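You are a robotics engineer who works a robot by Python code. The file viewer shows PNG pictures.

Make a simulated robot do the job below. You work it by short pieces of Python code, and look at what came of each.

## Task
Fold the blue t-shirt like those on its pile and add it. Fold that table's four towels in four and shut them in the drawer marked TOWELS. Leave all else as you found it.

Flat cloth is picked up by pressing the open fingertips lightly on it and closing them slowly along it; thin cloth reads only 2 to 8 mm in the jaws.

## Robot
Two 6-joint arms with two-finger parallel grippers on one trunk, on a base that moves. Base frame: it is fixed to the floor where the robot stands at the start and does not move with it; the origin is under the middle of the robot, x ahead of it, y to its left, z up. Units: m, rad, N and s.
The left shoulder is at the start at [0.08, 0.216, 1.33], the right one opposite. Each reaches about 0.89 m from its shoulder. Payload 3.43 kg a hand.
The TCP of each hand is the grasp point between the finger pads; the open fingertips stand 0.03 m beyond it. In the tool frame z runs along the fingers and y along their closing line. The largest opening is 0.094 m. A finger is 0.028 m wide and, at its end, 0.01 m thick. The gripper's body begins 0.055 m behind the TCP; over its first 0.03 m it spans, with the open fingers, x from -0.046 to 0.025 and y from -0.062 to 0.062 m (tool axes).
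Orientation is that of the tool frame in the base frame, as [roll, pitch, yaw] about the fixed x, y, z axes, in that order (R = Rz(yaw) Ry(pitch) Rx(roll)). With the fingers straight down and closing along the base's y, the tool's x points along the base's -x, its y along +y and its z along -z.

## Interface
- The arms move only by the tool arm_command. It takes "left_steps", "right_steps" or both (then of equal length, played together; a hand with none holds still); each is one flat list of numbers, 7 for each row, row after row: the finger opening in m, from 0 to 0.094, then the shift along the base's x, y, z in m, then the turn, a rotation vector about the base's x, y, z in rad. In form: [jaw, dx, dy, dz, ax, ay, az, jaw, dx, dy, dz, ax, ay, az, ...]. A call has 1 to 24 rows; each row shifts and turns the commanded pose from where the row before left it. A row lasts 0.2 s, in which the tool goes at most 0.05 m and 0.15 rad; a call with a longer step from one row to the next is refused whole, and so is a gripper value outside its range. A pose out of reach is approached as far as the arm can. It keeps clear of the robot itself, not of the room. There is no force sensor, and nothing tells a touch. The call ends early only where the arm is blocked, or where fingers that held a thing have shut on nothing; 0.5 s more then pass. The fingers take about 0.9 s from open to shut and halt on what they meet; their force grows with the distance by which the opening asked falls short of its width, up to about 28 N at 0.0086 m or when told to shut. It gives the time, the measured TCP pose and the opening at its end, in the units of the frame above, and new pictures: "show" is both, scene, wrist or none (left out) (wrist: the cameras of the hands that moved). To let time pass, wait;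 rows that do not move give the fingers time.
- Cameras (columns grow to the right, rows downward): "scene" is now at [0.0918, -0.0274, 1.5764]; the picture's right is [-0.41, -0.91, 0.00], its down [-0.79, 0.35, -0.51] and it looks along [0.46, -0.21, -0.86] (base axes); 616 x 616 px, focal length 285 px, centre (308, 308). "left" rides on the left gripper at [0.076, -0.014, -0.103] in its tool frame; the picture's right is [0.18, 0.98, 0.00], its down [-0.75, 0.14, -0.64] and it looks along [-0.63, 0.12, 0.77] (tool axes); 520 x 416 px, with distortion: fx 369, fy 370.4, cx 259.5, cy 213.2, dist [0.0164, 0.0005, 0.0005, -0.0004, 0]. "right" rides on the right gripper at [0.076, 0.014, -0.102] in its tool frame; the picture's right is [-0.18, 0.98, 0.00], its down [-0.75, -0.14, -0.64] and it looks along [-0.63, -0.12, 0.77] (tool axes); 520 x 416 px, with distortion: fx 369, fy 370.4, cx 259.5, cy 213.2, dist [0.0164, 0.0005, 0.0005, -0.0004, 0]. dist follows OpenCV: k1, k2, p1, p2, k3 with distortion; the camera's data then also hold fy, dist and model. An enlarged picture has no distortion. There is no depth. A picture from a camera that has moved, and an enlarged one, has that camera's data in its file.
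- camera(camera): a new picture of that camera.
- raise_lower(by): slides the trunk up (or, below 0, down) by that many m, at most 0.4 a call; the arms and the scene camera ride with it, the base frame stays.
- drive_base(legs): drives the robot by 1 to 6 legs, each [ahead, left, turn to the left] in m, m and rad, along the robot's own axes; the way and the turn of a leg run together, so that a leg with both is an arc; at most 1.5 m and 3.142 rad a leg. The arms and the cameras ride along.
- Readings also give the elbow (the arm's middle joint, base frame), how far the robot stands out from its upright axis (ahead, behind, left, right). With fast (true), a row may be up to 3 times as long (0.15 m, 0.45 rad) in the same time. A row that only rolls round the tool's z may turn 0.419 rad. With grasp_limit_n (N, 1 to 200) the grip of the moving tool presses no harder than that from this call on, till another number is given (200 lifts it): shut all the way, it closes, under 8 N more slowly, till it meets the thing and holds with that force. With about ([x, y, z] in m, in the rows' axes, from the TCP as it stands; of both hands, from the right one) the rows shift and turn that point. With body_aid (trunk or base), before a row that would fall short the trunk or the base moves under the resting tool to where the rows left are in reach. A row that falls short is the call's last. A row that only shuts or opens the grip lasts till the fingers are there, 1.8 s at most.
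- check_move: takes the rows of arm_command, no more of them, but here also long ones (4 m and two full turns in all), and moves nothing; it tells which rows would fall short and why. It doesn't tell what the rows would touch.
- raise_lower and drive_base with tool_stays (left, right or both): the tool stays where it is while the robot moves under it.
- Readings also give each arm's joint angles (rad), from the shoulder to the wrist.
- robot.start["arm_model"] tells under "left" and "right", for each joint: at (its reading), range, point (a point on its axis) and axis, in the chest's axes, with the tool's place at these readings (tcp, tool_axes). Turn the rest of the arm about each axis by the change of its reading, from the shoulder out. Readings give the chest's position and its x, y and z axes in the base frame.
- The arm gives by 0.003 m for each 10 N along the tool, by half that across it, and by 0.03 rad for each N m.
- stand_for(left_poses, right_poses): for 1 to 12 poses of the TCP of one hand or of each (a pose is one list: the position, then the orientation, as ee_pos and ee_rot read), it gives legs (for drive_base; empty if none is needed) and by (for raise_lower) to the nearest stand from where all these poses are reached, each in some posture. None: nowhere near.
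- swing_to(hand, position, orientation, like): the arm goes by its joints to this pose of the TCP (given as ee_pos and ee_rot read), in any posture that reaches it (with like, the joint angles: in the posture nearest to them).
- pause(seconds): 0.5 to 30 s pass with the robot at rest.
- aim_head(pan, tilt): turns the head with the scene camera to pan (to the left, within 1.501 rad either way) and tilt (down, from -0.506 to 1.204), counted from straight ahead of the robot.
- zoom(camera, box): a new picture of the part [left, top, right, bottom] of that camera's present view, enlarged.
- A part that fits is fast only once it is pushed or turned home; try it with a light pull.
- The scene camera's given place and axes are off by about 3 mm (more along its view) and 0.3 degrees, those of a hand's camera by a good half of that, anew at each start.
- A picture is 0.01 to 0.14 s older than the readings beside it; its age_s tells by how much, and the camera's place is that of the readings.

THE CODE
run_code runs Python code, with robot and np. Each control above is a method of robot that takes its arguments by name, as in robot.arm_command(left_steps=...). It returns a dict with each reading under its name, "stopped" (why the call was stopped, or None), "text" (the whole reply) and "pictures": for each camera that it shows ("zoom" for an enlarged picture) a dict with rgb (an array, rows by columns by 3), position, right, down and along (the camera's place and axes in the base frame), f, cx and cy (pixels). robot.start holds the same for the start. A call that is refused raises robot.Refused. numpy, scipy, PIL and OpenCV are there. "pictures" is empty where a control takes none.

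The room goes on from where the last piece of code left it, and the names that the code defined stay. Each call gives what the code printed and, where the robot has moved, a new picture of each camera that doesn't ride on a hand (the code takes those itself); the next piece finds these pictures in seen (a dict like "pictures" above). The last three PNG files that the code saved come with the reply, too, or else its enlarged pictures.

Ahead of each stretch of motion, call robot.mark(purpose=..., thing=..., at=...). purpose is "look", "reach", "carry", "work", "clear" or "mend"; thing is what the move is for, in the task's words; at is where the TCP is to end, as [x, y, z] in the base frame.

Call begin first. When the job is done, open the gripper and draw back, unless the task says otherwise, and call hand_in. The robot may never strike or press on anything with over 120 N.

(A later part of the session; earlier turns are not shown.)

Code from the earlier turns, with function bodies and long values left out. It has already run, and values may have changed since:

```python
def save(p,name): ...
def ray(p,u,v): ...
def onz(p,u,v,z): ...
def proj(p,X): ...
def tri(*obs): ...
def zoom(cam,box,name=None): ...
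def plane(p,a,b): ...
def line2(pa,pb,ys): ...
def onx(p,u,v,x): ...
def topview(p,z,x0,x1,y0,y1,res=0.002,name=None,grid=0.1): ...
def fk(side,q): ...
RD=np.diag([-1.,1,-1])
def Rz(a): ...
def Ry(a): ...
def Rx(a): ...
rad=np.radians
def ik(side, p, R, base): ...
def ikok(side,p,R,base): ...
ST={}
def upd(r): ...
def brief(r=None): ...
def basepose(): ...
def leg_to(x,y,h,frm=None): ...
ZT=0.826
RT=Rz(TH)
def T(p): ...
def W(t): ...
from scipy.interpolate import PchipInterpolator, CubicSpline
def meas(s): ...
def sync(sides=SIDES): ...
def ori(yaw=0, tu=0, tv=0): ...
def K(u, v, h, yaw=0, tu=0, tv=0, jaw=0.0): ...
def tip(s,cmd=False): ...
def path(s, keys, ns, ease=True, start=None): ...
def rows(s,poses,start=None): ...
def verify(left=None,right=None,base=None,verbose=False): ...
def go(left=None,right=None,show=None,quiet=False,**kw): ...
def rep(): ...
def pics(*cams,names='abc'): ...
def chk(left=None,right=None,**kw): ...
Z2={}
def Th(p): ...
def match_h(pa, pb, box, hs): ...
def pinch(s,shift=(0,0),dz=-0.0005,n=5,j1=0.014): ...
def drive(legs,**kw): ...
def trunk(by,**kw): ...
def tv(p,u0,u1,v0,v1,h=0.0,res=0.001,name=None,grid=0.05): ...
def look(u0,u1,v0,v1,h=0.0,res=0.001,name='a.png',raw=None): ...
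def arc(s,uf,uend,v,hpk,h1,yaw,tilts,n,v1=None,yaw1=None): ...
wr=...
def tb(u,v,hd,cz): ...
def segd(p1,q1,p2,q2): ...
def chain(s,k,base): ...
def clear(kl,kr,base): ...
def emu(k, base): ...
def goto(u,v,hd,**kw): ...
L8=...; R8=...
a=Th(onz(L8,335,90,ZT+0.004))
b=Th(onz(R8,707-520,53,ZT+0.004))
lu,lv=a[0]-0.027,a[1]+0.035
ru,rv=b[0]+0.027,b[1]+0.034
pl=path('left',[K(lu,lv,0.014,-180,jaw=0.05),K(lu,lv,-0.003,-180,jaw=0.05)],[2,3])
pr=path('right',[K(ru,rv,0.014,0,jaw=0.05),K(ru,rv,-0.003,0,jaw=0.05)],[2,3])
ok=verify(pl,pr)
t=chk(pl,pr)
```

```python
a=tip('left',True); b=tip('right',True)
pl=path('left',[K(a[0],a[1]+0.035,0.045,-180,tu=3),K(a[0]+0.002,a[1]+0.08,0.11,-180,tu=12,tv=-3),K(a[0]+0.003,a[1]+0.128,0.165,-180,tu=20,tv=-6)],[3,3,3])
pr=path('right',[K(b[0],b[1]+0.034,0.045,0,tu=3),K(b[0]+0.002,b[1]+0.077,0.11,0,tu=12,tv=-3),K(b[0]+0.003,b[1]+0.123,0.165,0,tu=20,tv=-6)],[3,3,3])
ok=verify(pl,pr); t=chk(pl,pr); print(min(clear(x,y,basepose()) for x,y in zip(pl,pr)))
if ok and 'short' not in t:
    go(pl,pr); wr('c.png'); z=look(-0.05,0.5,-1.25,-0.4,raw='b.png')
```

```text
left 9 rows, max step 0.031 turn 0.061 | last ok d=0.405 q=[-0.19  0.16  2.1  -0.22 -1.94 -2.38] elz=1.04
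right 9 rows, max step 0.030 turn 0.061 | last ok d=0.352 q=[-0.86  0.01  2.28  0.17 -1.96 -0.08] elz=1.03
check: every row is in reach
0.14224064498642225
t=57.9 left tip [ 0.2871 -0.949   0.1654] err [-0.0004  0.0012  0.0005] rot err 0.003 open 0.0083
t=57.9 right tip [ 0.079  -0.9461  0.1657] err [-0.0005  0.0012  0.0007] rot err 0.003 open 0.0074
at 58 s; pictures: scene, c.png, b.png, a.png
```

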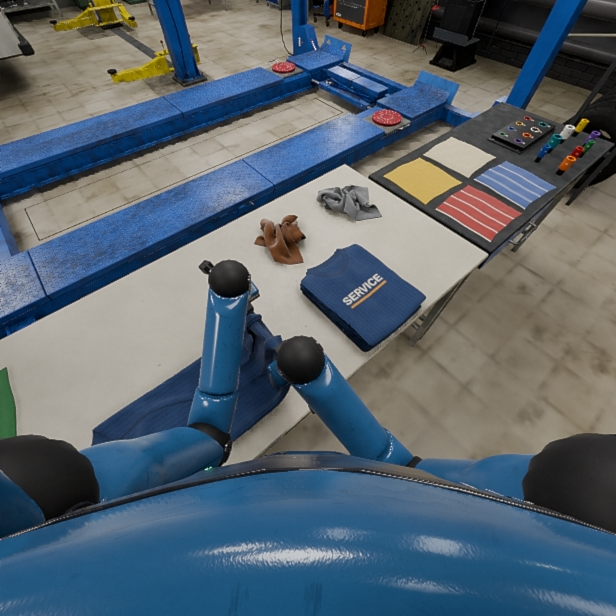

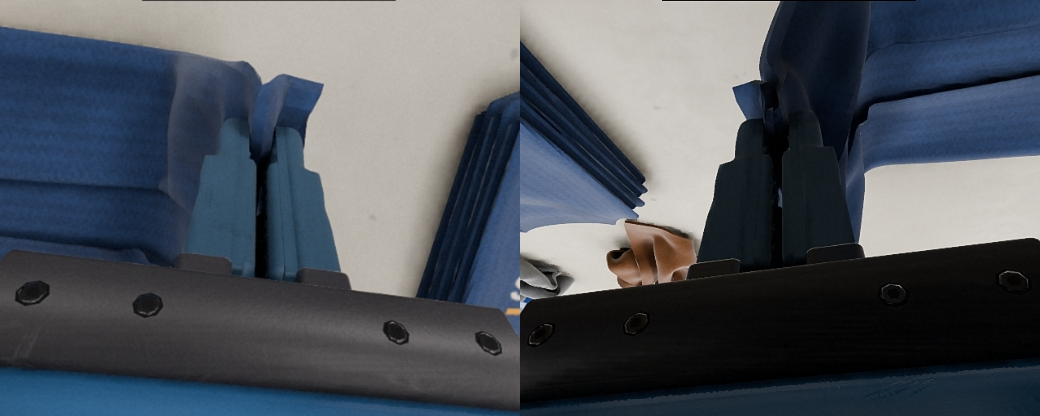

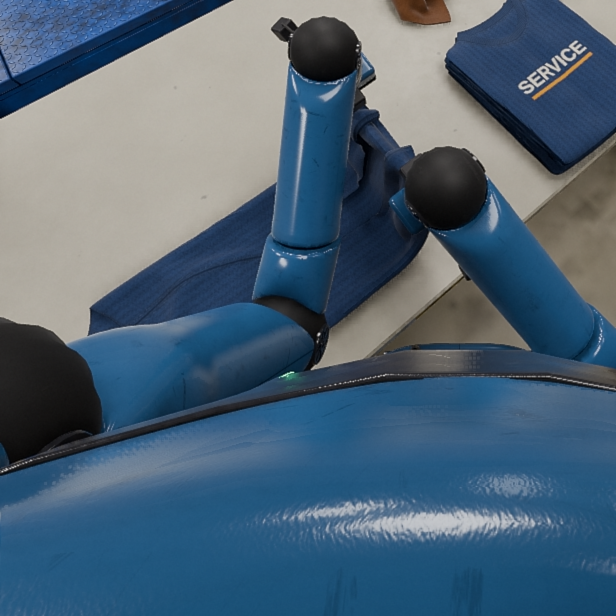

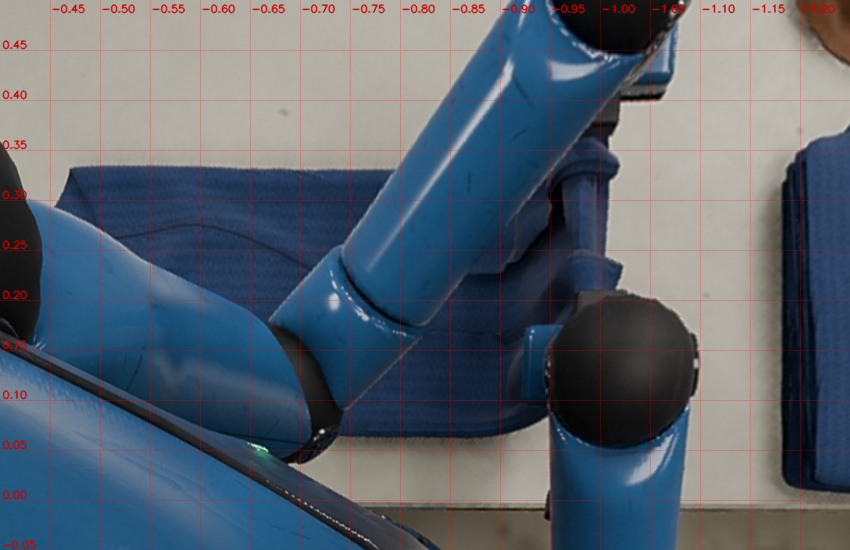

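```python
b=basepose(); t0=T([b[0],b[1],0]); p=W([t0[0]+0.006,t0[1]+0.365,0])
drive([leg_to(p[0],p[1],b[2])]); rep()
L9,R9=wr('c.png'); z=look(-0.05,0.5,-1.0,-0.3,raw='b.png')
```

```text
t 61.8 stopped None base(table) [-0.2142 -0.3873  1.3898] head -0.707
t=61.8 left tip [ 0.2918 -0.5824  0.165 ] err [0. 0. 0.] rot err 0.000 open 0.0083
t=61.8 right tip [ 0.0844 -0.5799  0.1655] err [0. 0. 0.] rot err 0.000 open 0.0077
at 62 s; pictures: scene, c.png, b.png, a.png
```

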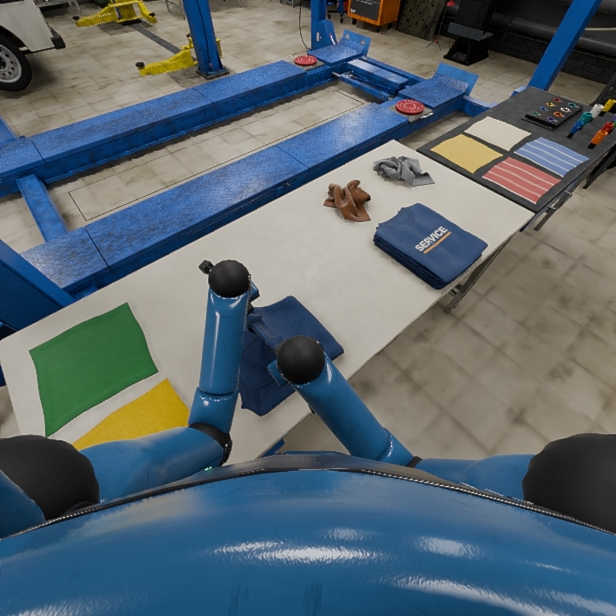

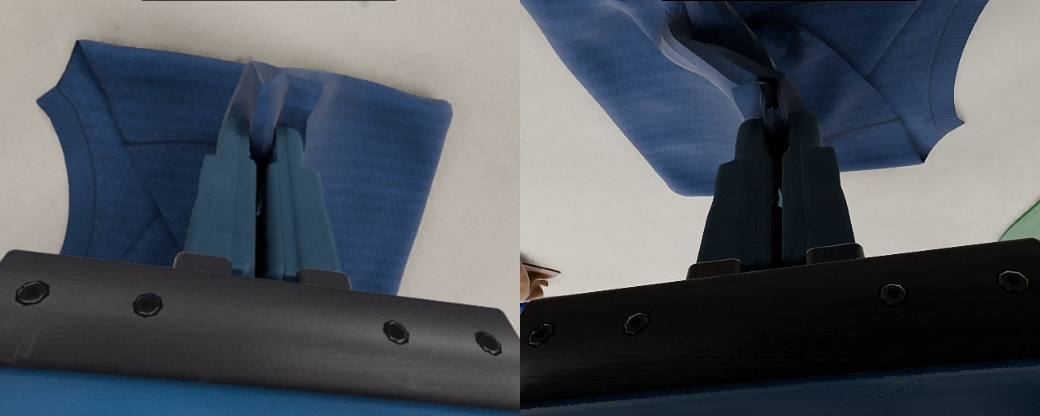

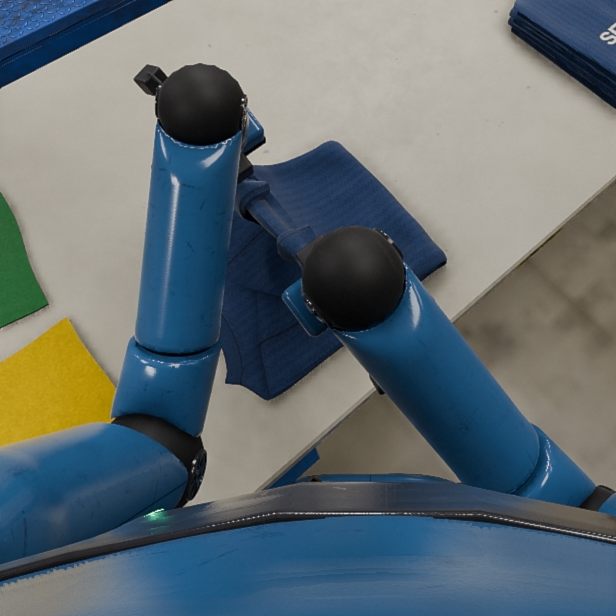

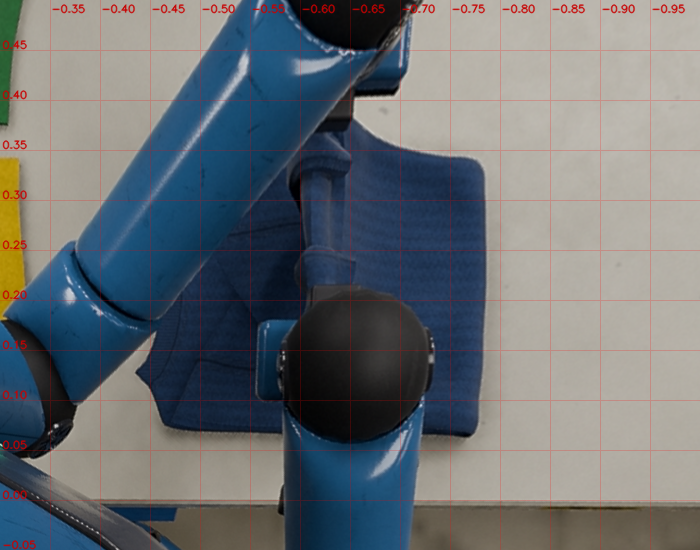

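```python
print('collar tip far',Th(onz(L9,37,101,ZT+0.002)),Th(onz(R9,965-520,122,ZT+0.002)),'shoulder far',Th(onz(L9,78,41,ZT+0.004)),Th(onz(R9,924-520,163,ZT+0.004)),'fold far',Th(onz(L9,451,103,ZT+0.01)),Th(onz(R9,675-520,193,ZT+0.01)))
print('near collar',Th(onz(z,226,382,ZT+0.002)),'near shoulder',Th(onz(z,267,399,ZT+0.002)),'fold near',Th(onz(z,446,263,ZT+0.008)),'fold far',Th(onz(z,335,141,ZT+0.012)))
a=tip('left',True); b=tip('right',True)
def both(keys,ns,ul,ur,dv=0.0,yl=-180,yr=0):
    pl=path('left',[K(ul,v,h,yl,tu=tu,tv=tvv,jaw=j) for v,h,tu,tvv,j in keys],ns)
    pr=path('right',[K(ur,v+dv,h,yr,tu=tu,tv=tvv,jaw=j) for v,h,tu,tvv,j in keys],ns)
    return pl,pr
pl,pr=both([(-0.66,0.225,25,-12,0),(-0.74,0.25,27,-14,0),(-0.705,0.195,22,-10,0),(-0.62,0.11,12,-8,0),(-0.523,0.028,0,-8,0)],[3,3,3,4,5],0.294,0.086,0.002)
ok=verify(pl,pr); t=chk(pl,pr); print(min(clear(x,y,basepose()) for x,y in zip(pl,pr)))
```

```text
collar tip far [ 0.2809 -0.4408  0.002 ] [ 0.2698 -0.4402  0.002 ] shoulder far [ 0.3264 -0.471   0.004 ] [ 0.3282 -0.4714  0.004 ] fold far [ 0.3222 -0.7739  0.01  ] [ 0.3323 -0.7769  0.01  ]
near collar [ 0.1271 -0.4366  0.002 ] near shoulder [ 0.0758 -0.4646  0.002 ] fold near [ 0.0607 -0.7655  0.008 ] fold far [ 0.3263 -0.7762  0.012 ]
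left 18 rows, max step 0.037 turn 0.048 | last ok d=0.483 q=[ 0.1   0.07  1.8   0.12 -1.78 -2.5 ] elz=1.03
right 18 rows, max step 0.037 turn 0.048 | last ok d=0.499 q=[-1.    0.12  1.73  0.14 -1.89 -0.25] elz=1.03
     (1, "BAD['wrist'] d=0.325 q=[-0.77  0.04  2.38  0.21 -2.02  0.03] elz=1.03")
     (2, "BAD['wrist'] d=0.314 q=[-0.71  0.06  2.41  0.22 -2.04  0.1 ] elz=1.03")
     (3, "BAD['wrist'] d=0.308 q=[-0.61  0.08  2.43  0.2  -2.04  0.18] elz=1.03")
     (4, "BAD['wrist'] d=0.307 q=[-0.49  0.11  2.44  0.15 -2.05  0.26] elz=1.03")
     (5, "BAD['wrist'] d=0.308 q=[-0.43  0.12  2.43  0.13 -2.04  0.3 ] elz=1.03")
     (6, "BAD['wrist'] d=0.314 q=[-0.44  0.12  2.41  0.11 -2.05  0.3 ] elz=1.03")
     (7, "BAD['wrist'] d=0.324 q=[-0.47  0.08  2.38  0.11 -2.01  0.27] elz=1.03")
check: right hand would fall short: row 3, 17, 18 (row 3: joint 5 at its end (1 is at the shoulder); short by 0.022 m and 0.035 rad; no clear posture reaches the last pose from here; it does with the base 0.0 m ahead and 0.1 to the left; it does with the tool turned by [0.262, 0.017, 0.0] rad about the base axes; with body_aid the robot looks for a place from which the rows are in reach)
0.12078176617177343
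at 62 s; pictures: scene
```

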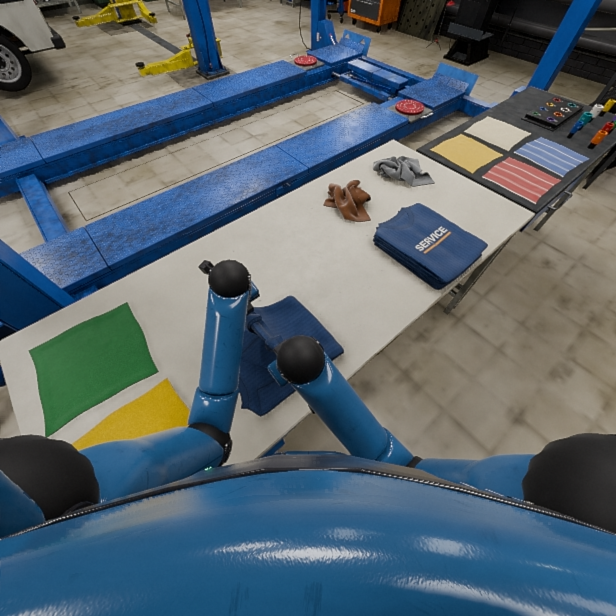

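```python
for tve in (0,6):
    pl,pr=both([(-0.66,0.22,30,-12,0),(-0.74,0.245,31,-16,0),(-0.705,0.19,24,-10,0),(-0.62,0.11,12,-3,0),(-0.523,0.028,0,tve,0)],[3,3,3,4,5],0.297,0.089,0.002)
    ok=verify(pl,pr); t=chk(pl,pr); print(min(clear(x,y,basepose()) for x,y in zip(pl,pr)))
# does the check hold the other arm still?
pr2=path('right',[K(0.086,-0.521,0.028,0,tv=-8)],[6]); pl2=path('left',[K(0.297,-0.3,0.1,-150,tu=15)],[6]); chk(pl2,pr2); chk(None,pr2)
```

```text
left 18 rows, max step 0.037 turn 0.072 | last ok d=0.498 q=[ 0.03  0.13  1.73  0.   -1.86 -2.47] elz=1.04
right 18 rows, max step 0.037 turn 0.072 | last ok d=0.494 q=[-0.92  0.11  1.75  0.   -1.86 -0.21] elz=1.03
check: every row is in reach
0.12838629374766866
left 18 rows, max step 0.037 turn 0.072 | last ok d=0.512 q=[-0.01  0.17  1.67 -0.08 -1.91 -2.45] elz=1.04
right 18 rows, max step 0.037 turn 0.072 | last ok d=0.491 q=[-0.86  0.1   1.76 -0.11 -1.84 -0.18] elz=1.03
check: every row is in reach
0.13333806735441722
check: right hand would fall short: row 6 (row 6: the arm would meet the robot's body; short by 0.01 m and 0.017 rad; no clear posture reaches the last pose from here; it does with the base 0.0 m ahead and 0.1 to the left; it does with the tool turned by [0.262, 0.017, 0.0] rad about the base axes; with body_aid the robot looks for a place from which the rows are in reach)
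check: right hand would fall short: row 5, 6 (row 5: the arm would meet the other arm; short by 0.016 m and 0.035 rad; no clear posture reaches the last pose from here; it does with the base 0.0 m ahead and 0.1 to the left; it does with the tool turned by [0.262, 0.017, 0.0] rad about the base axes; with body_aid the robot looks for a place from which the rows are in reach)
at 62 s; pictures: scene
```

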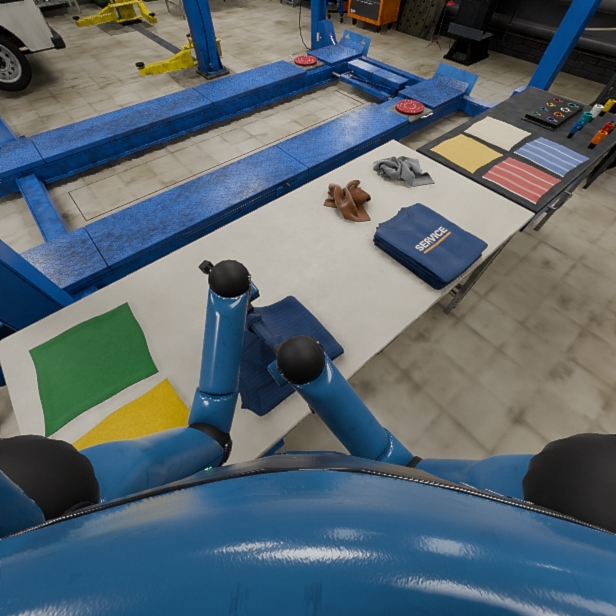

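```python
pl,pr=both([(-0.66,0.22,30,-12,0),(-0.74,0.245,31,-16,0),(-0.705,0.19,24,-10,0),(-0.63,0.11,12,-3,0),(-0.532,0.03,0,0,0)],[3,3,3,4,5],0.300,0.092,0.005)
ok=verify(pl,pr); t=chk(pl,pr)
if ok and 'short' not in t:
    robot.mark(purpose='work',thing='blue t-shirt (fold hem to collar)',at=list(pl[-1][0]))
    go(pl,pr); L9,R9=wr('c.png'); z=look(-0.05,0.5,-1.0,-0.3,raw='b.png')
```

```text
left 18 rows, max step 0.037 turn 0.072 | last ok d=0.504 q=[ 0.02  0.15  1.71 -0.   -1.86 -2.46] elz=1.04
right 18 rows, max step 0.037 turn 0.072 | last ok d=0.494 q=[-0.9   0.12  1.75  0.   -1.87 -0.19] elz=1.03
check: every row is in reach
t=65.9 left tip [ 0.3003 -0.5327  0.0295] err [ 0.0002 -0.0007 -0.0005] rot err 0.004 open 0.008
t=65.9 right tip [ 0.0919 -0.5276  0.0296] err [-0.     -0.0005 -0.0004] rot err 0.004 open 0.0074
at 68 s; pictures: scene, c.png, b.png, a.png
```

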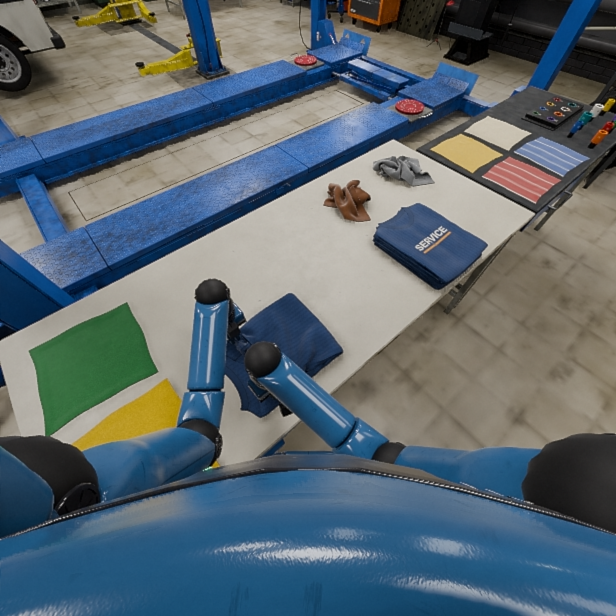

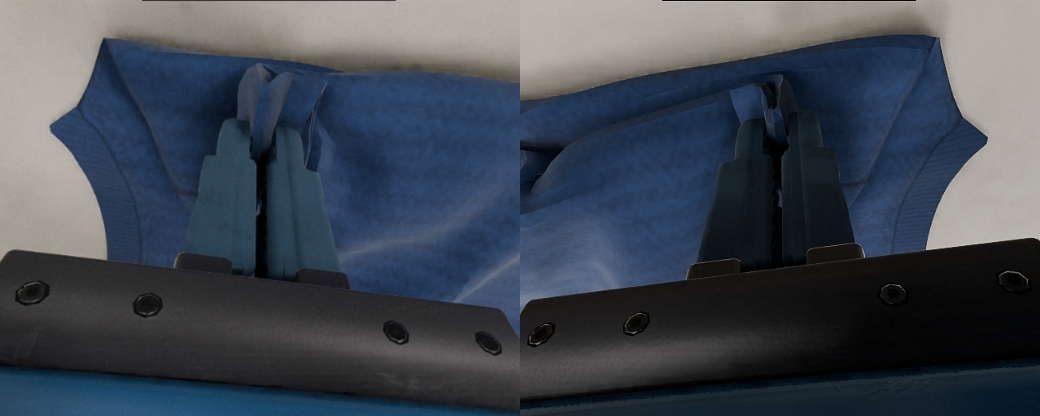

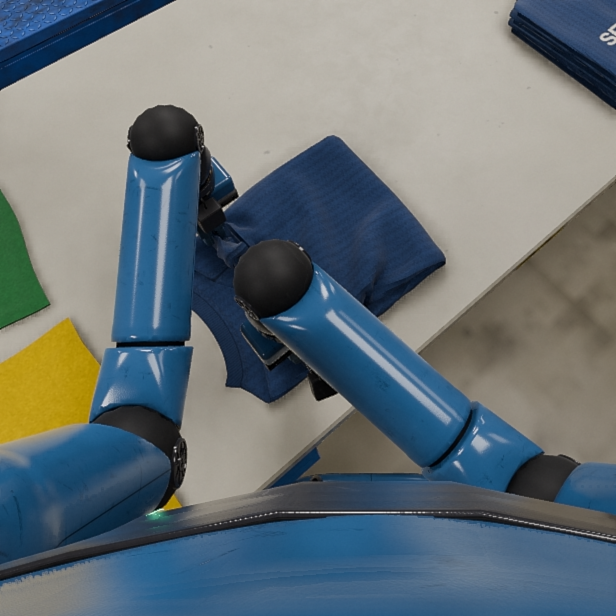

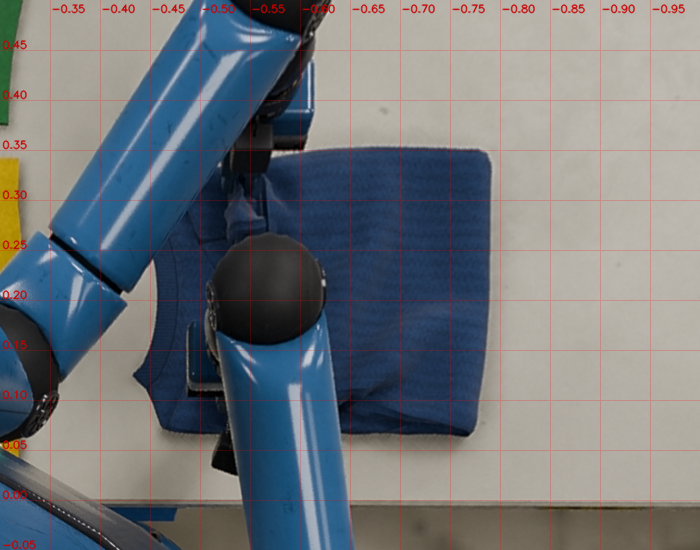

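```python
pl=path('left',[K(0.302,-0.508,0.02,-180,jaw=0),K(0.302,-0.502,0.017,-180,jaw=0.03),K(0.302,-0.49,0.014,-180,jaw=0.04),K(0.302,-0.43,0.014,-180,jaw=0.045),K(0.302,-0.425,0.06,-180,tu=6,jaw=0.045)],[3,2,2,4,3])
pr=path('right',[K(0.094,-0.497,0.02,0,tv=7,jaw=0),K(0.094,-0.491,0.019,0,tv=9,jaw=0.03),K(0.094,-0.479,0.018,0,tv=11,jaw=0.04),K(0.094,-0.415,0.023,0,tv=26,jaw=0.045),K(0.094,-0.412,0.068,0,tv=27,tu=3,jaw=0.045)],[3,2,2,4,3])
ok=verify(pl,pr); t=chk(pl,pr); print(min(clear(x,y,basepose()) for x,y in zip(pl,pr)))
if ok and 'short' not in t:
    go(pl[:3],pr[:3],quiet=True)
    robot.mark(purpose='clear',thing='blue t-shirt',at=list(pl[-1][0]))
    go(pl[3:],pr[3:]); L9,R9=wr('c.png'); z=look(-0.05,0.5,-1.0,-0.3,raw='b.png')
```

```text
left 14 rows, max step 0.021 turn 0.037 | last ok d=0.424 q=[ 0.23 -0.04  2.03 -0.05 -1.89 -2.69] elz=1.03
right 14 rows, max step 0.021 turn 0.070 | last ok d=0.481 q=[-0.93  0.1   1.8  -0.45 -1.73 -0.32] elz=1.03
check: every row is in reach
0.1282265774531215
t=76.6 left tip [ 0.302  -0.426   0.0604] err [ 0.0001 -0.001   0.0004] rot err 0.005 open 0.0451
t=76.6 right tip [ 0.0935 -0.4124  0.0675] err [-0.0004 -0.0004 -0.0005] rot err 0.005 open 0.0458
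at 77 s; pictures: scene, c.png, b.png, a.png
```

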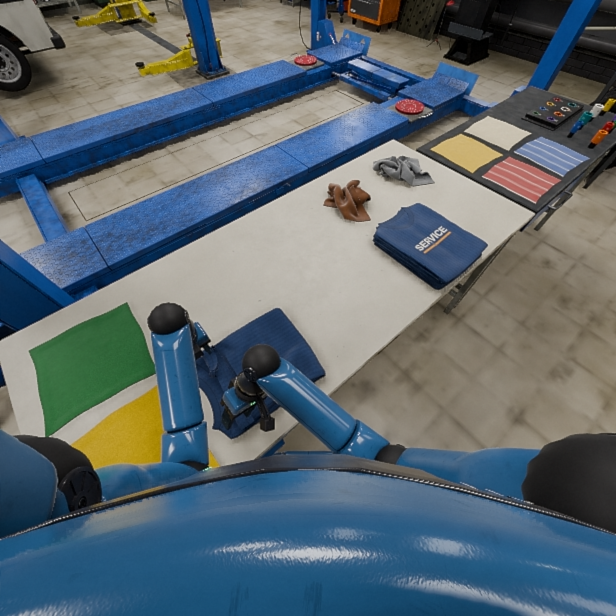

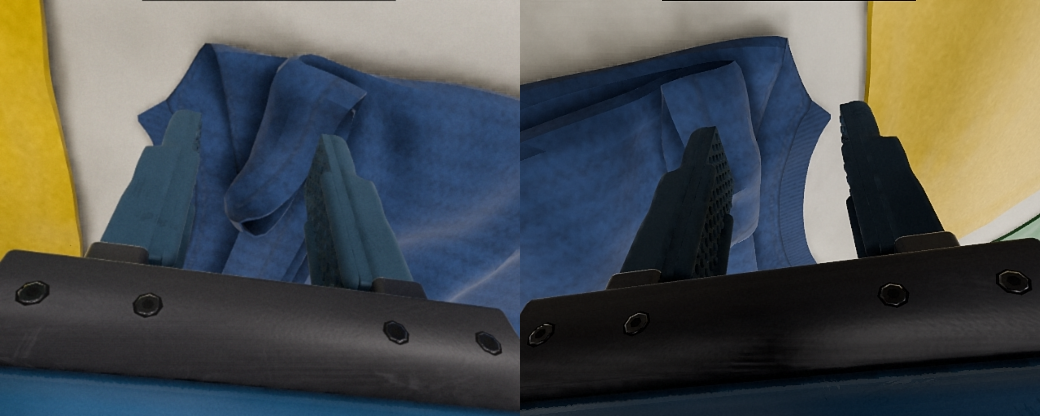

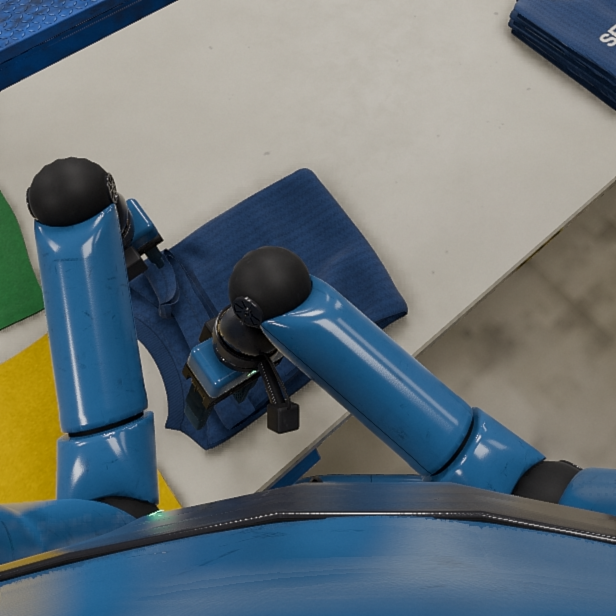

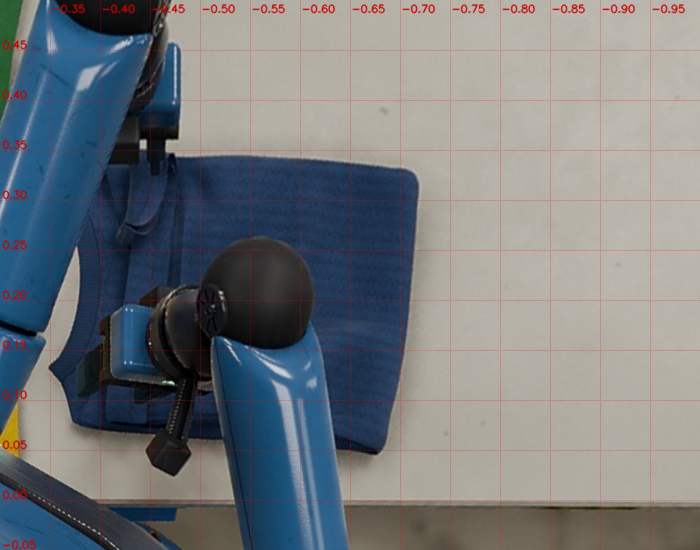

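```python
pl=path('left',[K(0.29,-0.685,0.055,-186,jaw=0.06)],[8])
pr=path('right',[K(0.082,-0.662,0.055,-6,jaw=0.06)],[8])
ok=verify(pl,pr); t=chk(pl,pr); print(min(clear(x,y,basepose()) for x,y in zip(pl,pr)))
if ok and 'short' not in t:
    robot.mark(purpose='reach',thing='blue t-shirt (fold corners)',at=list(K(0.29,-0.685,0)[0]))
    go(pl,pr); L9,R9=wr('c.png'); z=look(-0.05,0.5,-0.9,-0.25,raw='b.png')
```

```text
left 8 rows, max step 0.037 turn 0.021 | last ok d=0.578 q=[-0.23  0.45  1.35  0.   -1.8  -2.31] elz=1.08
right 8 rows, max step 0.033 turn 0.069 | last ok d=0.468 q=[-0.55  0.1   1.85  0.   -1.95  0.05] elz=1.03
check: every row is in reach
0.14564344878668686
t=78.6 left tip [ 0.29   -0.6859  0.0546] err [ 0.0001 -0.001  -0.0004] rot err 0.004 open 0.0592
t=78.6 right tip [ 0.0811 -0.6628  0.0549] err [-0.0008 -0.0009 -0.0001] rot err 0.004 open 0.0592
at 79 s; pictures: scene, c.png, b.png, a.png
```

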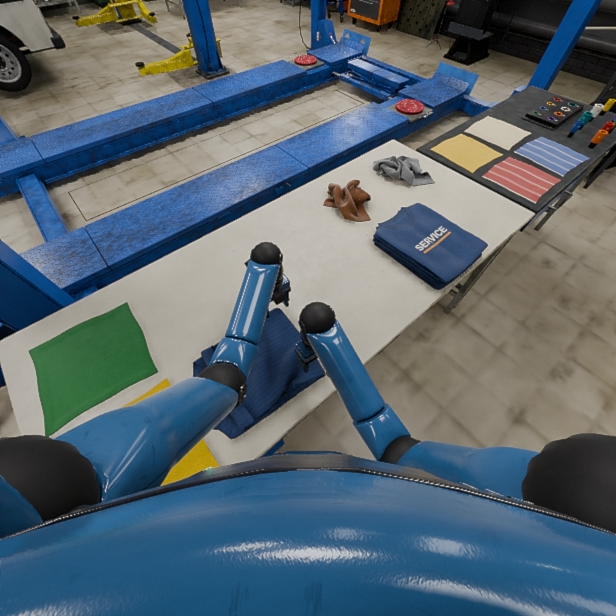

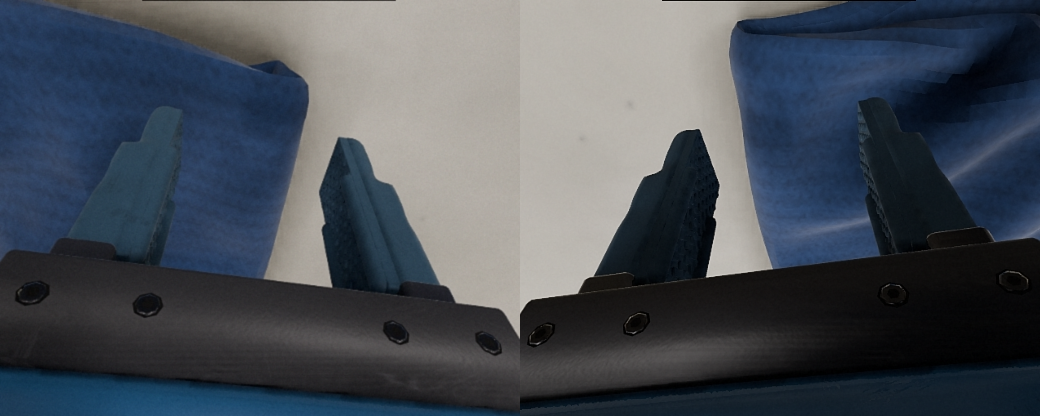

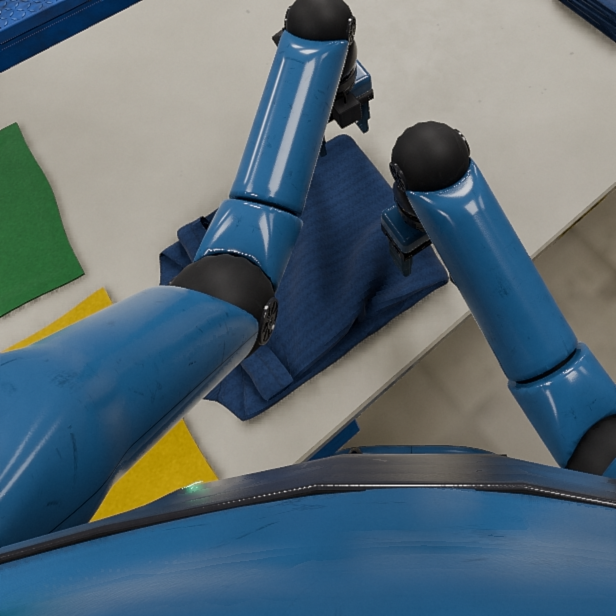

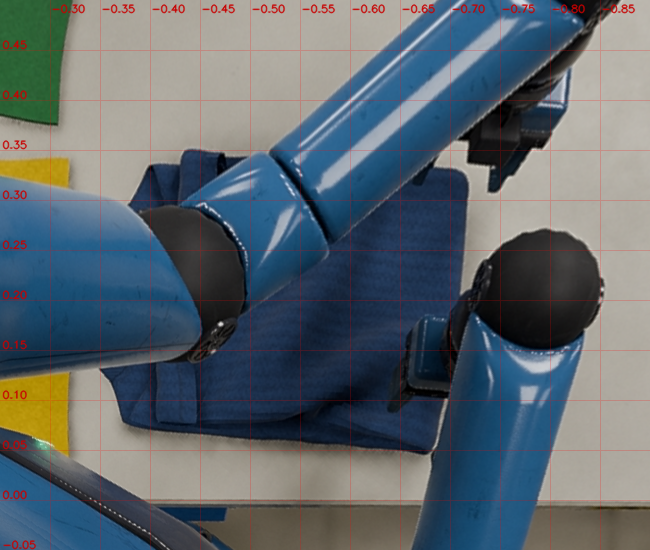

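```python
for n,(p,u,v) in dict(Lc=(L9,303,80),Le=(L9,297,150),Le2=(L9,265,277),Ls=(L9,230,60),Rc=(R9,737-520,22),Re=(R9,738-520,100),Re2=(R9,772-520,268)).items(): print(n,Th(onz(p,u,v,ZT+0.004)))
```

```text
Lc [ 0.3023 -0.706   0.004 ]
Le [ 0.2628 -0.7087  0.004 ]
Le2 [ 0.1519 -0.7003  0.004 ]
Ls [ 0.309  -0.6695  0.004 ]
Rc [ 0.0403 -0.6705  0.004 ]
Re [ 0.0745 -0.6831  0.004 ]
Re2 [ 0.2017 -0.7049  0.004 ]
at 79 s; pictures: none, as the robot has not moved
```

```python
lu,lv=0.283,-0.682; ru,rv=0.083,-0.658
pl=path('left',[K(lu,lv,0.018,-184,tv=6,jaw=0.06),K(lu,lv,-0.002,-184,tv=7,jaw=0.06)],[3,3])
pr=path('right',[K(ru,rv,0.018,-10,tv=6,jaw=0.06),K(ru,rv,-0.002,-10,tv=7,jaw=0.06)],[3,3])
ok=verify(pl,pr); t=chk(pl,pr)
if ok and 'short' not in t:
    go(pl,pr); wr('a.png')
```

```text
left 6 rows, max step 0.016 turn 0.043 | last ok d=0.622 q=[-0.26  0.51  1.07 -0.07 -1.68 -2.24] elz=1.09
right 6 rows, max step 0.015 turn 0.049 | last ok d=0.509 q=[-0.49  0.08  1.68 -0.12 -1.79  0.02] elz=1.03
check: every row is in reach
t=80.2 left tip [ 0.283  -0.683  -0.0003] err [-0.0001 -0.0011  0.0017] rot err 0.004 open 0.0592
t=80.2 right tip [ 0.0827 -0.6579 -0.0008] err [-0.0004  0.0001  0.0012] rot err 0.005 open 0.0592
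at 81 s; pictures: scene, a.png
```

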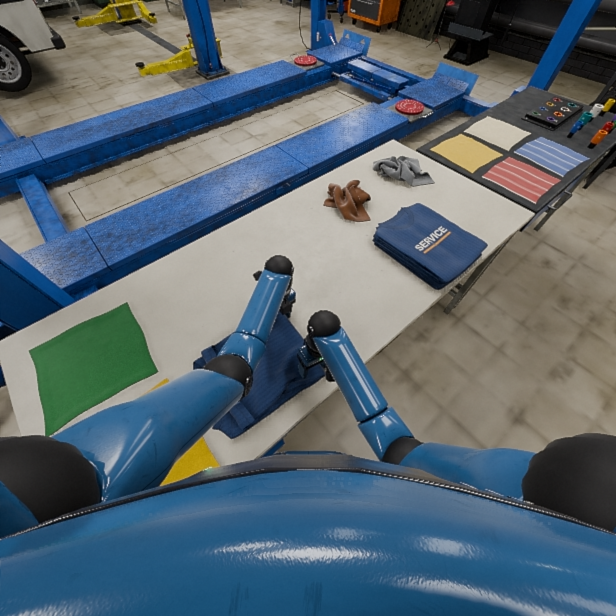

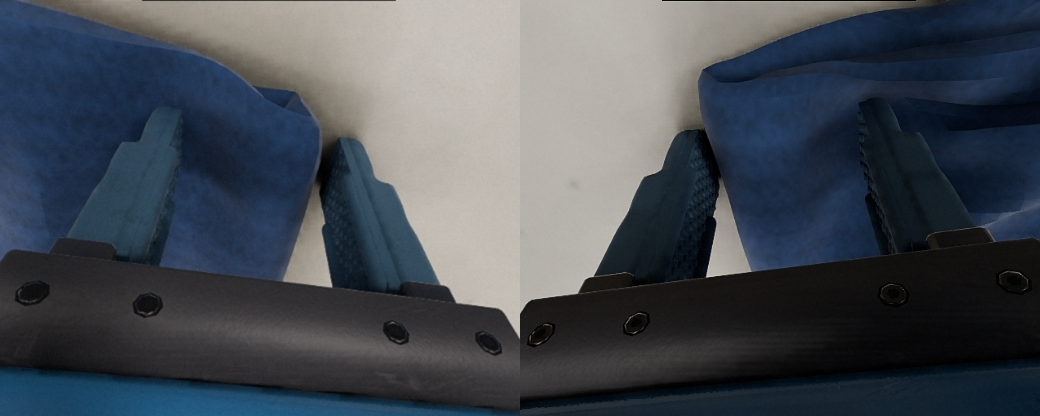

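```python
def pinch2(u,v,yaw,du,dv,h0,h1,tl0,tl1,j0,j1=0.022,n=6):
    js=list(np.linspace(j0,j1,n+1)[1:])+[0,0,0]; out=[]
    for i,j in enumerate(js):
        f=min(1,(i+0.3)/(n+1.0))
        out.append(K(u+du*f,v+dv*f,h0+(h1-h0)*f,yaw,tu=tl0[0]+(tl1[0]-tl0[0])*f,tv=tl0[1]+(tl1[1]-tl0[1])*f,jaw=float(j)))
    return out
pl=pinch2(lu,lv,-184,0.0012,0.018,-0.002,-0.002,(0,7),(0,14),0.06)
pr=pinch2(ru,rv,-10,0.003,0.018,-0.002,-0.002,(0,7),(0,14),0.06)
ok=verify(pl,pr); t=chk(pl,pr)
if ok and 'short' not in t:
    go(pl,pr); zoom('left',[110,10,410,250],'a.png'); zoom('right',[110,10,410,250],'b.png');
```

```text
left 9 rows, max step 0.002 turn 0.017 | last ok d=0.634 q=[-0.27  0.55  0.99 -0.14 -1.74 -2.24] elz=1.10
right 9 rows, max step 0.002 turn 0.017 | last ok d=0.517 q=[-0.47  0.1   1.65 -0.24 -1.8   0.02] elz=1.03
check: every row is in reach
t=82.8 left tip [ 0.2838 -0.6663  0.0011] err [-0.0006 -0.0022  0.0031] rot err 0.009 open 0.0112
t=82.8 right tip [ 0.0865 -0.6409  0.0012] err [ 0.0001 -0.0009  0.0032] rot err 0.014 open 0.0112
at 83 s; pictures: scene, a.png, b.png
```

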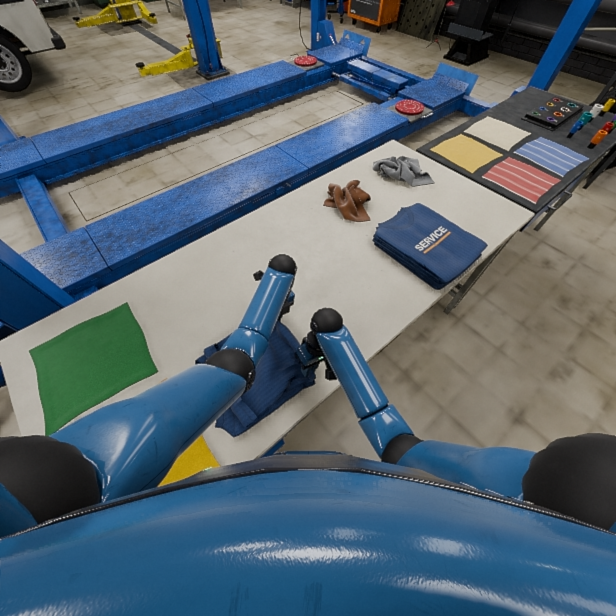

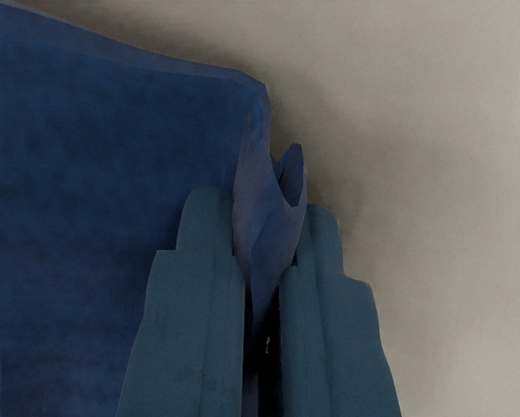

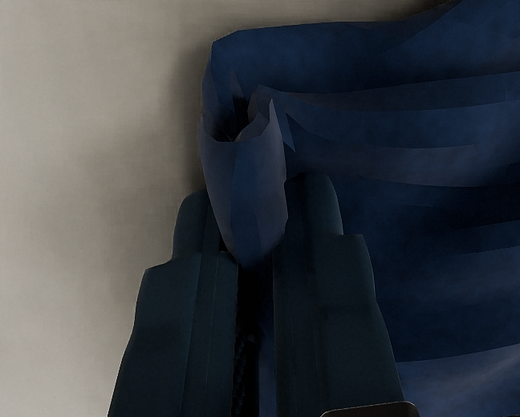

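```python
SEP=0.199
def pair(u,v,h,phi,fwd,side=0,jaw=0.0,sep=None):
    sep=sep or SEP; out=[]; e=np.array([np.cos(rad(phi)),np.sin(rad(phi))])
    for sg,yaw in((1,-176.7),(-1,-2.7)):
        R=RT@Rz(rad(phi))@Ry(-rad(side))@Rx(-rad(fwd))@Rz(rad(yaw))@RD
        out.append((W([u+sg*sep/2*e[0],v+sg*sep/2*e[1],ZT+h])-0.03*R[:,2],R,jaw))
    return out
def ppath(keys,ns,k0):
    ks=np.array([k0]+list(keys),float); t=np.concatenate([[0],np.cumsum(ns)]); N=int(t[-1])
    w=np.ones(N); w[0]=w[-1]=0.55; tt=np.cumsum(w)/w.sum()*N; tt[-1]=N
    v=PchipInterpolator(t,ks)(tt); ps=[pair(*x) for x in v]
    return [p[0] for p in ps],[p[1] for p in ps]
b=basepose(); b2=(b[0],b[1],b[2],b[3]+0.11)
k0=(0.185,-0.654,0.11,-7.3,-14,0,0)
pl,pr=ppath([(0.21,-0.68,0.21,3,12,14,0),(0.26,-0.74,0.31,25,36,14,0),(0.33,-0.845,0.385,49.5,50,0,0)],[5,6,6],k0)
for i in range(0,17,2): print(ikok('left',*pl[i][:2],b2)[:64],'|',ikok('right',*pr[i][:2],b2)[:64],'%.3f'%clear(pl[i],pr[i],b2))
# laying on the pile
b3=tb(-0.40,-1.315,0,1.50)
for k in((0.33,-1.315,0.385,90,50),(0.30,-1.315,0.32,90,50),(0.2,-1.315,0.2,90,52),(0.067,-1.315,0.085,90,55),(0.0,-1.315,0.11,90,55)):
    a,c=pair(*k); print(k,ikok('left',*a[:2],b3)[:64],'|',ikok('right',*c[:2],b3)[:64])
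```

```text
ok d=0.611 q=[-0.28  0.48  1.15 -0.15 -1.75 -2.22] elz=1.20 | ok d=0.496 q=[-0.48  0.07  1.74 -0.19 -1.78  0.02] elz=1.14 0.152
ok d=0.549 q=[-0.26  0.35  1.5  -0.13 -1.73 -2.19] elz=1.17 | ok d=0.450 q=[-0.56  0.03  1.93 -0.01 -1.78  0.06] elz=1.14 0.155
ok d=0.506 q=[-0.22  0.29  1.69 -0.09 -1.68 -2.16] elz=1.16 | ok d=0.425 q=[-0.6   0.04  2.02  0.16 -1.79  0.13] elz=1.14 0.161
ok d=0.479 q=[-0.18  0.27  1.81 -0.02 -1.65 -2.09] elz=1.16 | ok d=0.417 q=[-0.61  0.09  2.05  0.3  -1.81  0.28] elz=1.14 0.171
ok d=0.459 q=[-0.16  0.27  1.89  0.   -1.59 -1.98] elz=1.16 | ok d=0.412 q=[-0.58  0.14  2.07  0.37 -1.76  0.47] elz=1.15 0.183
ok d=0.450 q=[-0.17  0.28  1.93 -0.04 -1.54 -1.86] elz=1.16 | ok d=0.413 q=[-0.5   0.18  2.07  0.37 -1.66  0.67] elz=1.15 0.192
ok d=0.453 q=[-0.19  0.33  1.92 -0.09 -1.49 -1.7 ] elz=1.17 | ok d=0.428 q=[-0.42  0.26  2.01  0.32 -1.58  0.88] elz=1.16 0.197
ok d=0.467 q=[-0.21  0.4   1.86 -0.13 -1.44 -1.5 ] elz=1.18 | ok d=0.457 q=[-0.33  0.37  1.9   0.26 -1.48  1.12] elz=1.18 0.199
ok d=0.485 q=[-0.24  0.46  1.79 -0.18 -1.39 -1.33] elz=1.19 | ok d=0.488 q=[-0.26  0.47  1.77  0.21 -1.39  1.31] elz=1.19 0.199
(0.33, -1.315, 0.385, 90, 50) ok d=0.504 q=[-0.24  0.51  1.71 -0.19 -1.36 -1.32] elz=1.20 | ok d=0.504 q=[-0.24  0.51  1.71  0.19 -1.36  1.33] elz=1.20
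(0.3, -1.315, 0.32, 90, 50) ok d=0.499 q=[-0.26  0.36  1.73 -0.21 -1.24 -1.28] elz=1.17 | ok d=0.499 q=[-0.26  0.36  1.73  0.21 -1.24  1.29] elz=1.17
(0.2, -1.315, 0.2, 90, 52) ok d=0.484 q=[-0.33 -0.    1.79 -0.33 -0.94 -1.11] elz=1.14 | ok d=0.484 q=[-0.33 -0.    1.79  0.33 -0.94  1.12] elz=1.14
(0.067, -1.315, 0.085, 90, 55) ok d=0.508 q=[-0.54 -0.32  1.69 -0.78 -0.64 -0.51] elz=1.14 | ok d=0.508 q=[-0.54 -0.32  1.69  0.78 -0.64  0.52] elz=1.14
(0.0, -1.315, 0.11, 90, 55) ok d=0.463 q=[-0.74 -0.48  1.88 -0.87 -0.8  -0.34] elz=1.16 | ok d=0.463 q=[-0.74 -0.48  1.88  0.87 -0.8   0.35] elz=1.16
at 83 s; pictures: none, as the robot has not moved
```

```python
robot.mark(purpose='carry',thing='blue t-shirt',at=list(W([0.067,-1.205,ZT+0.1])))
trunk(0.11); rep()
if min(ST['left_opening'],ST['right_opening'])>0.005:
    k0=((tip('left')[0]+tip('right')[0])/2,(tip('left')[1]+tip('right')[1])/2,tip('left')[2],-7.3,-14,0,0)
    pl,pr=ppath([(0.21,-0.68,0.21,3,12,14,0),(0.26,-0.74,0.31,25,36,14,0),(0.33,-0.845,0.385,49.5,50,0,0)],[5,6,6],k0)
    ok=verify(pl,pr); t=chk(pl,pr)
    if ok and 'short' not in t: go(pl,pr)
L9,R9=wr('c.png'); zoom('scene',[190,170,430,410],'b.png');
```

```text
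t 84.6 stopped None chest z 1.4997
t=84.6 left tip [ 0.2846 -0.6651  0.1076] err [0. 0. 0.] rot err 0.000 open 0.0109
t=84.6 right tip [ 0.0859 -0.6399  0.107 ] err [0. 0. 0.] rot err 0.000 open 0.0109
left 17 rows, max step 0.023 turn 0.127 | last ok d=0.483 q=[-0.24  0.46  1.79 -0.19 -1.4  -1.32] elz=1.19
right 17 rows, max step 0.034 turn 0.127 | last ok d=0.486 q=[-0.27  0.46  1.78  0.21 -1.39  1.31] elz=1.19
check: every row is in reach
t=89.2 left tip [ 0.3934 -0.769   0.3854] err [-0.0011  0.0003  0.0005] rot err 0.006 open 0.009
t=89.2 right tip [ 0.265  -0.9212  0.3854] err [-0.0003 -0.0003  0.0003] rot err 0.009 open 0.0093
at 91 s; pictures: scene, c.png, b.png
```

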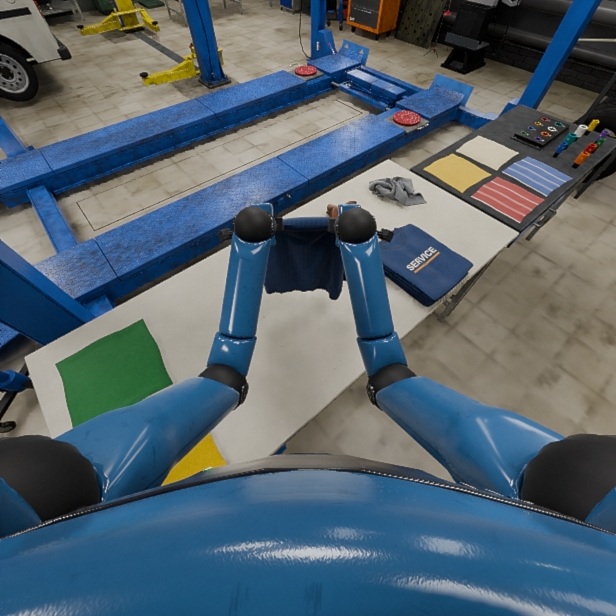

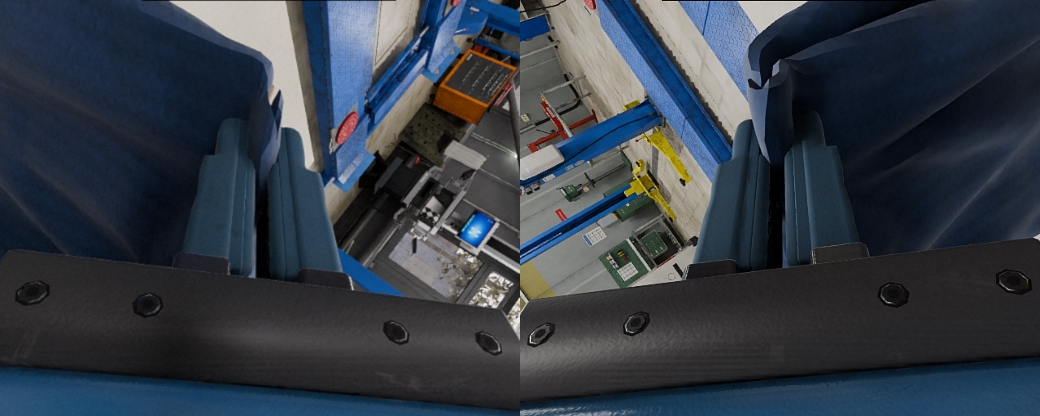

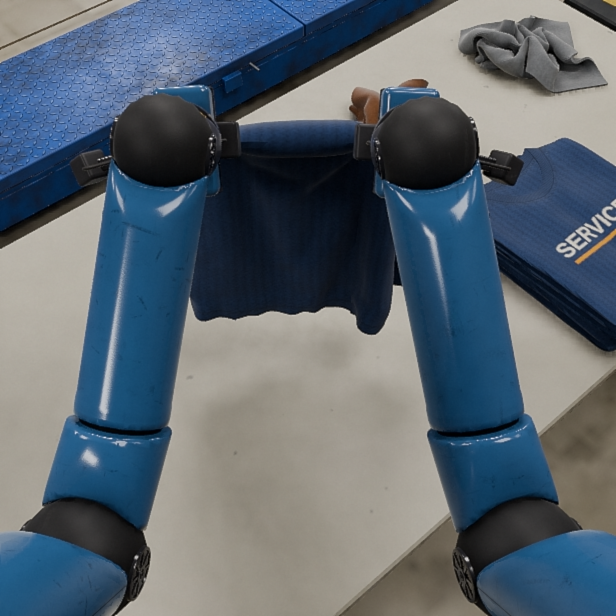

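```python
r=upd(robot.camera(camera='scene')); brief(); rep()
Zh=zoom('scene',[240,200,370,330],'a.png')
def onplane(p,u,v,P0,n):
    o,d=ray(p,u,v); return o+d*((P0-o)@n)/(d@n)
mid=(tip('left')+tip('right'))/2; P0=W([mid[0],mid[1],ZT+mid[2]]); n=np.array(ST['chest axes'][0],float)
for u,v in((267,292),(300,289),(333,299)):
    print(u,v,[np.round(Th(onplane(r['pictures']['scene'],u,v,P0+o*n,n)),3) for o in(-0.02,0,0.02)])
```

```text
t 89.2 stopped None base [0.3544, -0.4061, -0.641] chest [0.3556, -0.4009, 1.4997]
  left [0.9681, -0.7287, 1.2308] [2.273, 0.049, 0.964] open 0.009 q [-0.239, 0.459, 0.0, 1.796, -0.182, -1.4, -1.323]
  right [0.8495, -0.8885, 1.2306] [-2.265, 0.03, -2.25] open 0.0093 q [-0.267, 0.464, 0.0, 1.78, -0.216, -1.393, -1.311]
t=89.2 left tip [ 0.3934 -0.769   0.3854] err [-0.0011  0.0003  0.0005] rot err 0.006 open 0.009
t=89.2 right tip [ 0.265  -0.9212  0.3854] err [-0.0003 -0.0003  0.0003] rot err 0.009 open 0.0093
267 292 [array([ 0.405, -0.726,  0.106]), array([ 0.423, -0.735,  0.078]), array([ 0.442, -0.744,  0.051])]
300 289 [array([ 0.329, -0.815,  0.124]), array([ 0.345, -0.827,  0.097]), array([ 0.361, -0.839,  0.07 ])]
333 299 [array([ 0.251, -0.905,  0.063]), array([ 0.265, -0.921,  0.034]), array([ 0.278, -0.936,  0.005])]
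at 92 s; pictures: a.png
```

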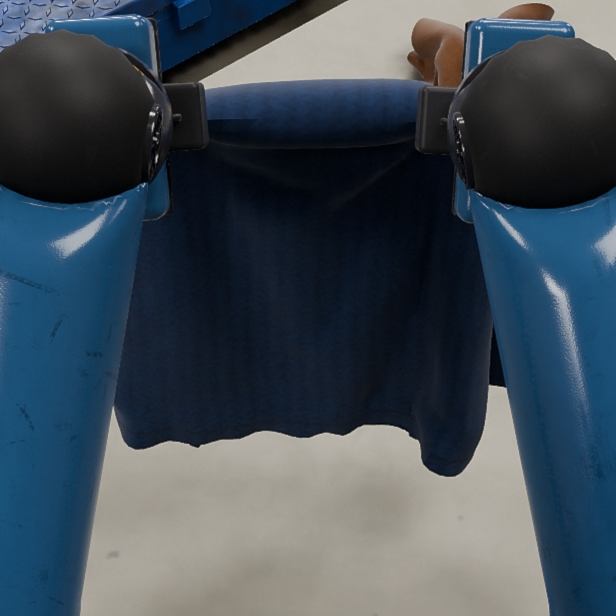

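```python
for n,(u,v) in dict(nr=(560,541),nl=(172,553),shR=(378,105),colR=(287,78),colL=(112,82),barL=(181,341),barR=(411,338)).items(): print(n,Th(onz(Z2['pile'],u,v,ZT+0.05)))
robot.mark(purpose='carry',thing='blue t-shirt',at=list(W([0.067,-1.205,ZT+0.1])))
goto(-0.385,-1.305,0); rep()
Zh=zoom('scene',[220,180,400,360],'a.png'); L9,R9=wr('c.png')
```

```text
nr [ 0.0108 -1.4543  0.05  ]
nl [ 0.0027 -1.1989  0.05  ]
shR [ 0.3351 -1.4512  0.05  ]
colR [ 0.3603 -1.3851  0.05  ]
colL [ 0.356  -1.2397  0.05  ]
barL [ 0.1414 -1.2408  0.05  ]
barR [ 0.1442 -1.4068  0.05  ]
t 97.4 stopped None base(table) [-0.3796 -1.2998  1.4997] head 0.014
t=97.4 left tip [ 0.329  -1.185   0.3851] err [0. 0. 0.] rot err 0.000 open 0.009
t=97.4 right tip [ 0.3321 -1.3842  0.3853] err [0. 0. 0.] rot err 0.000 open 0.0093
at 99 s; pictures: scene, a.png, c.png
```

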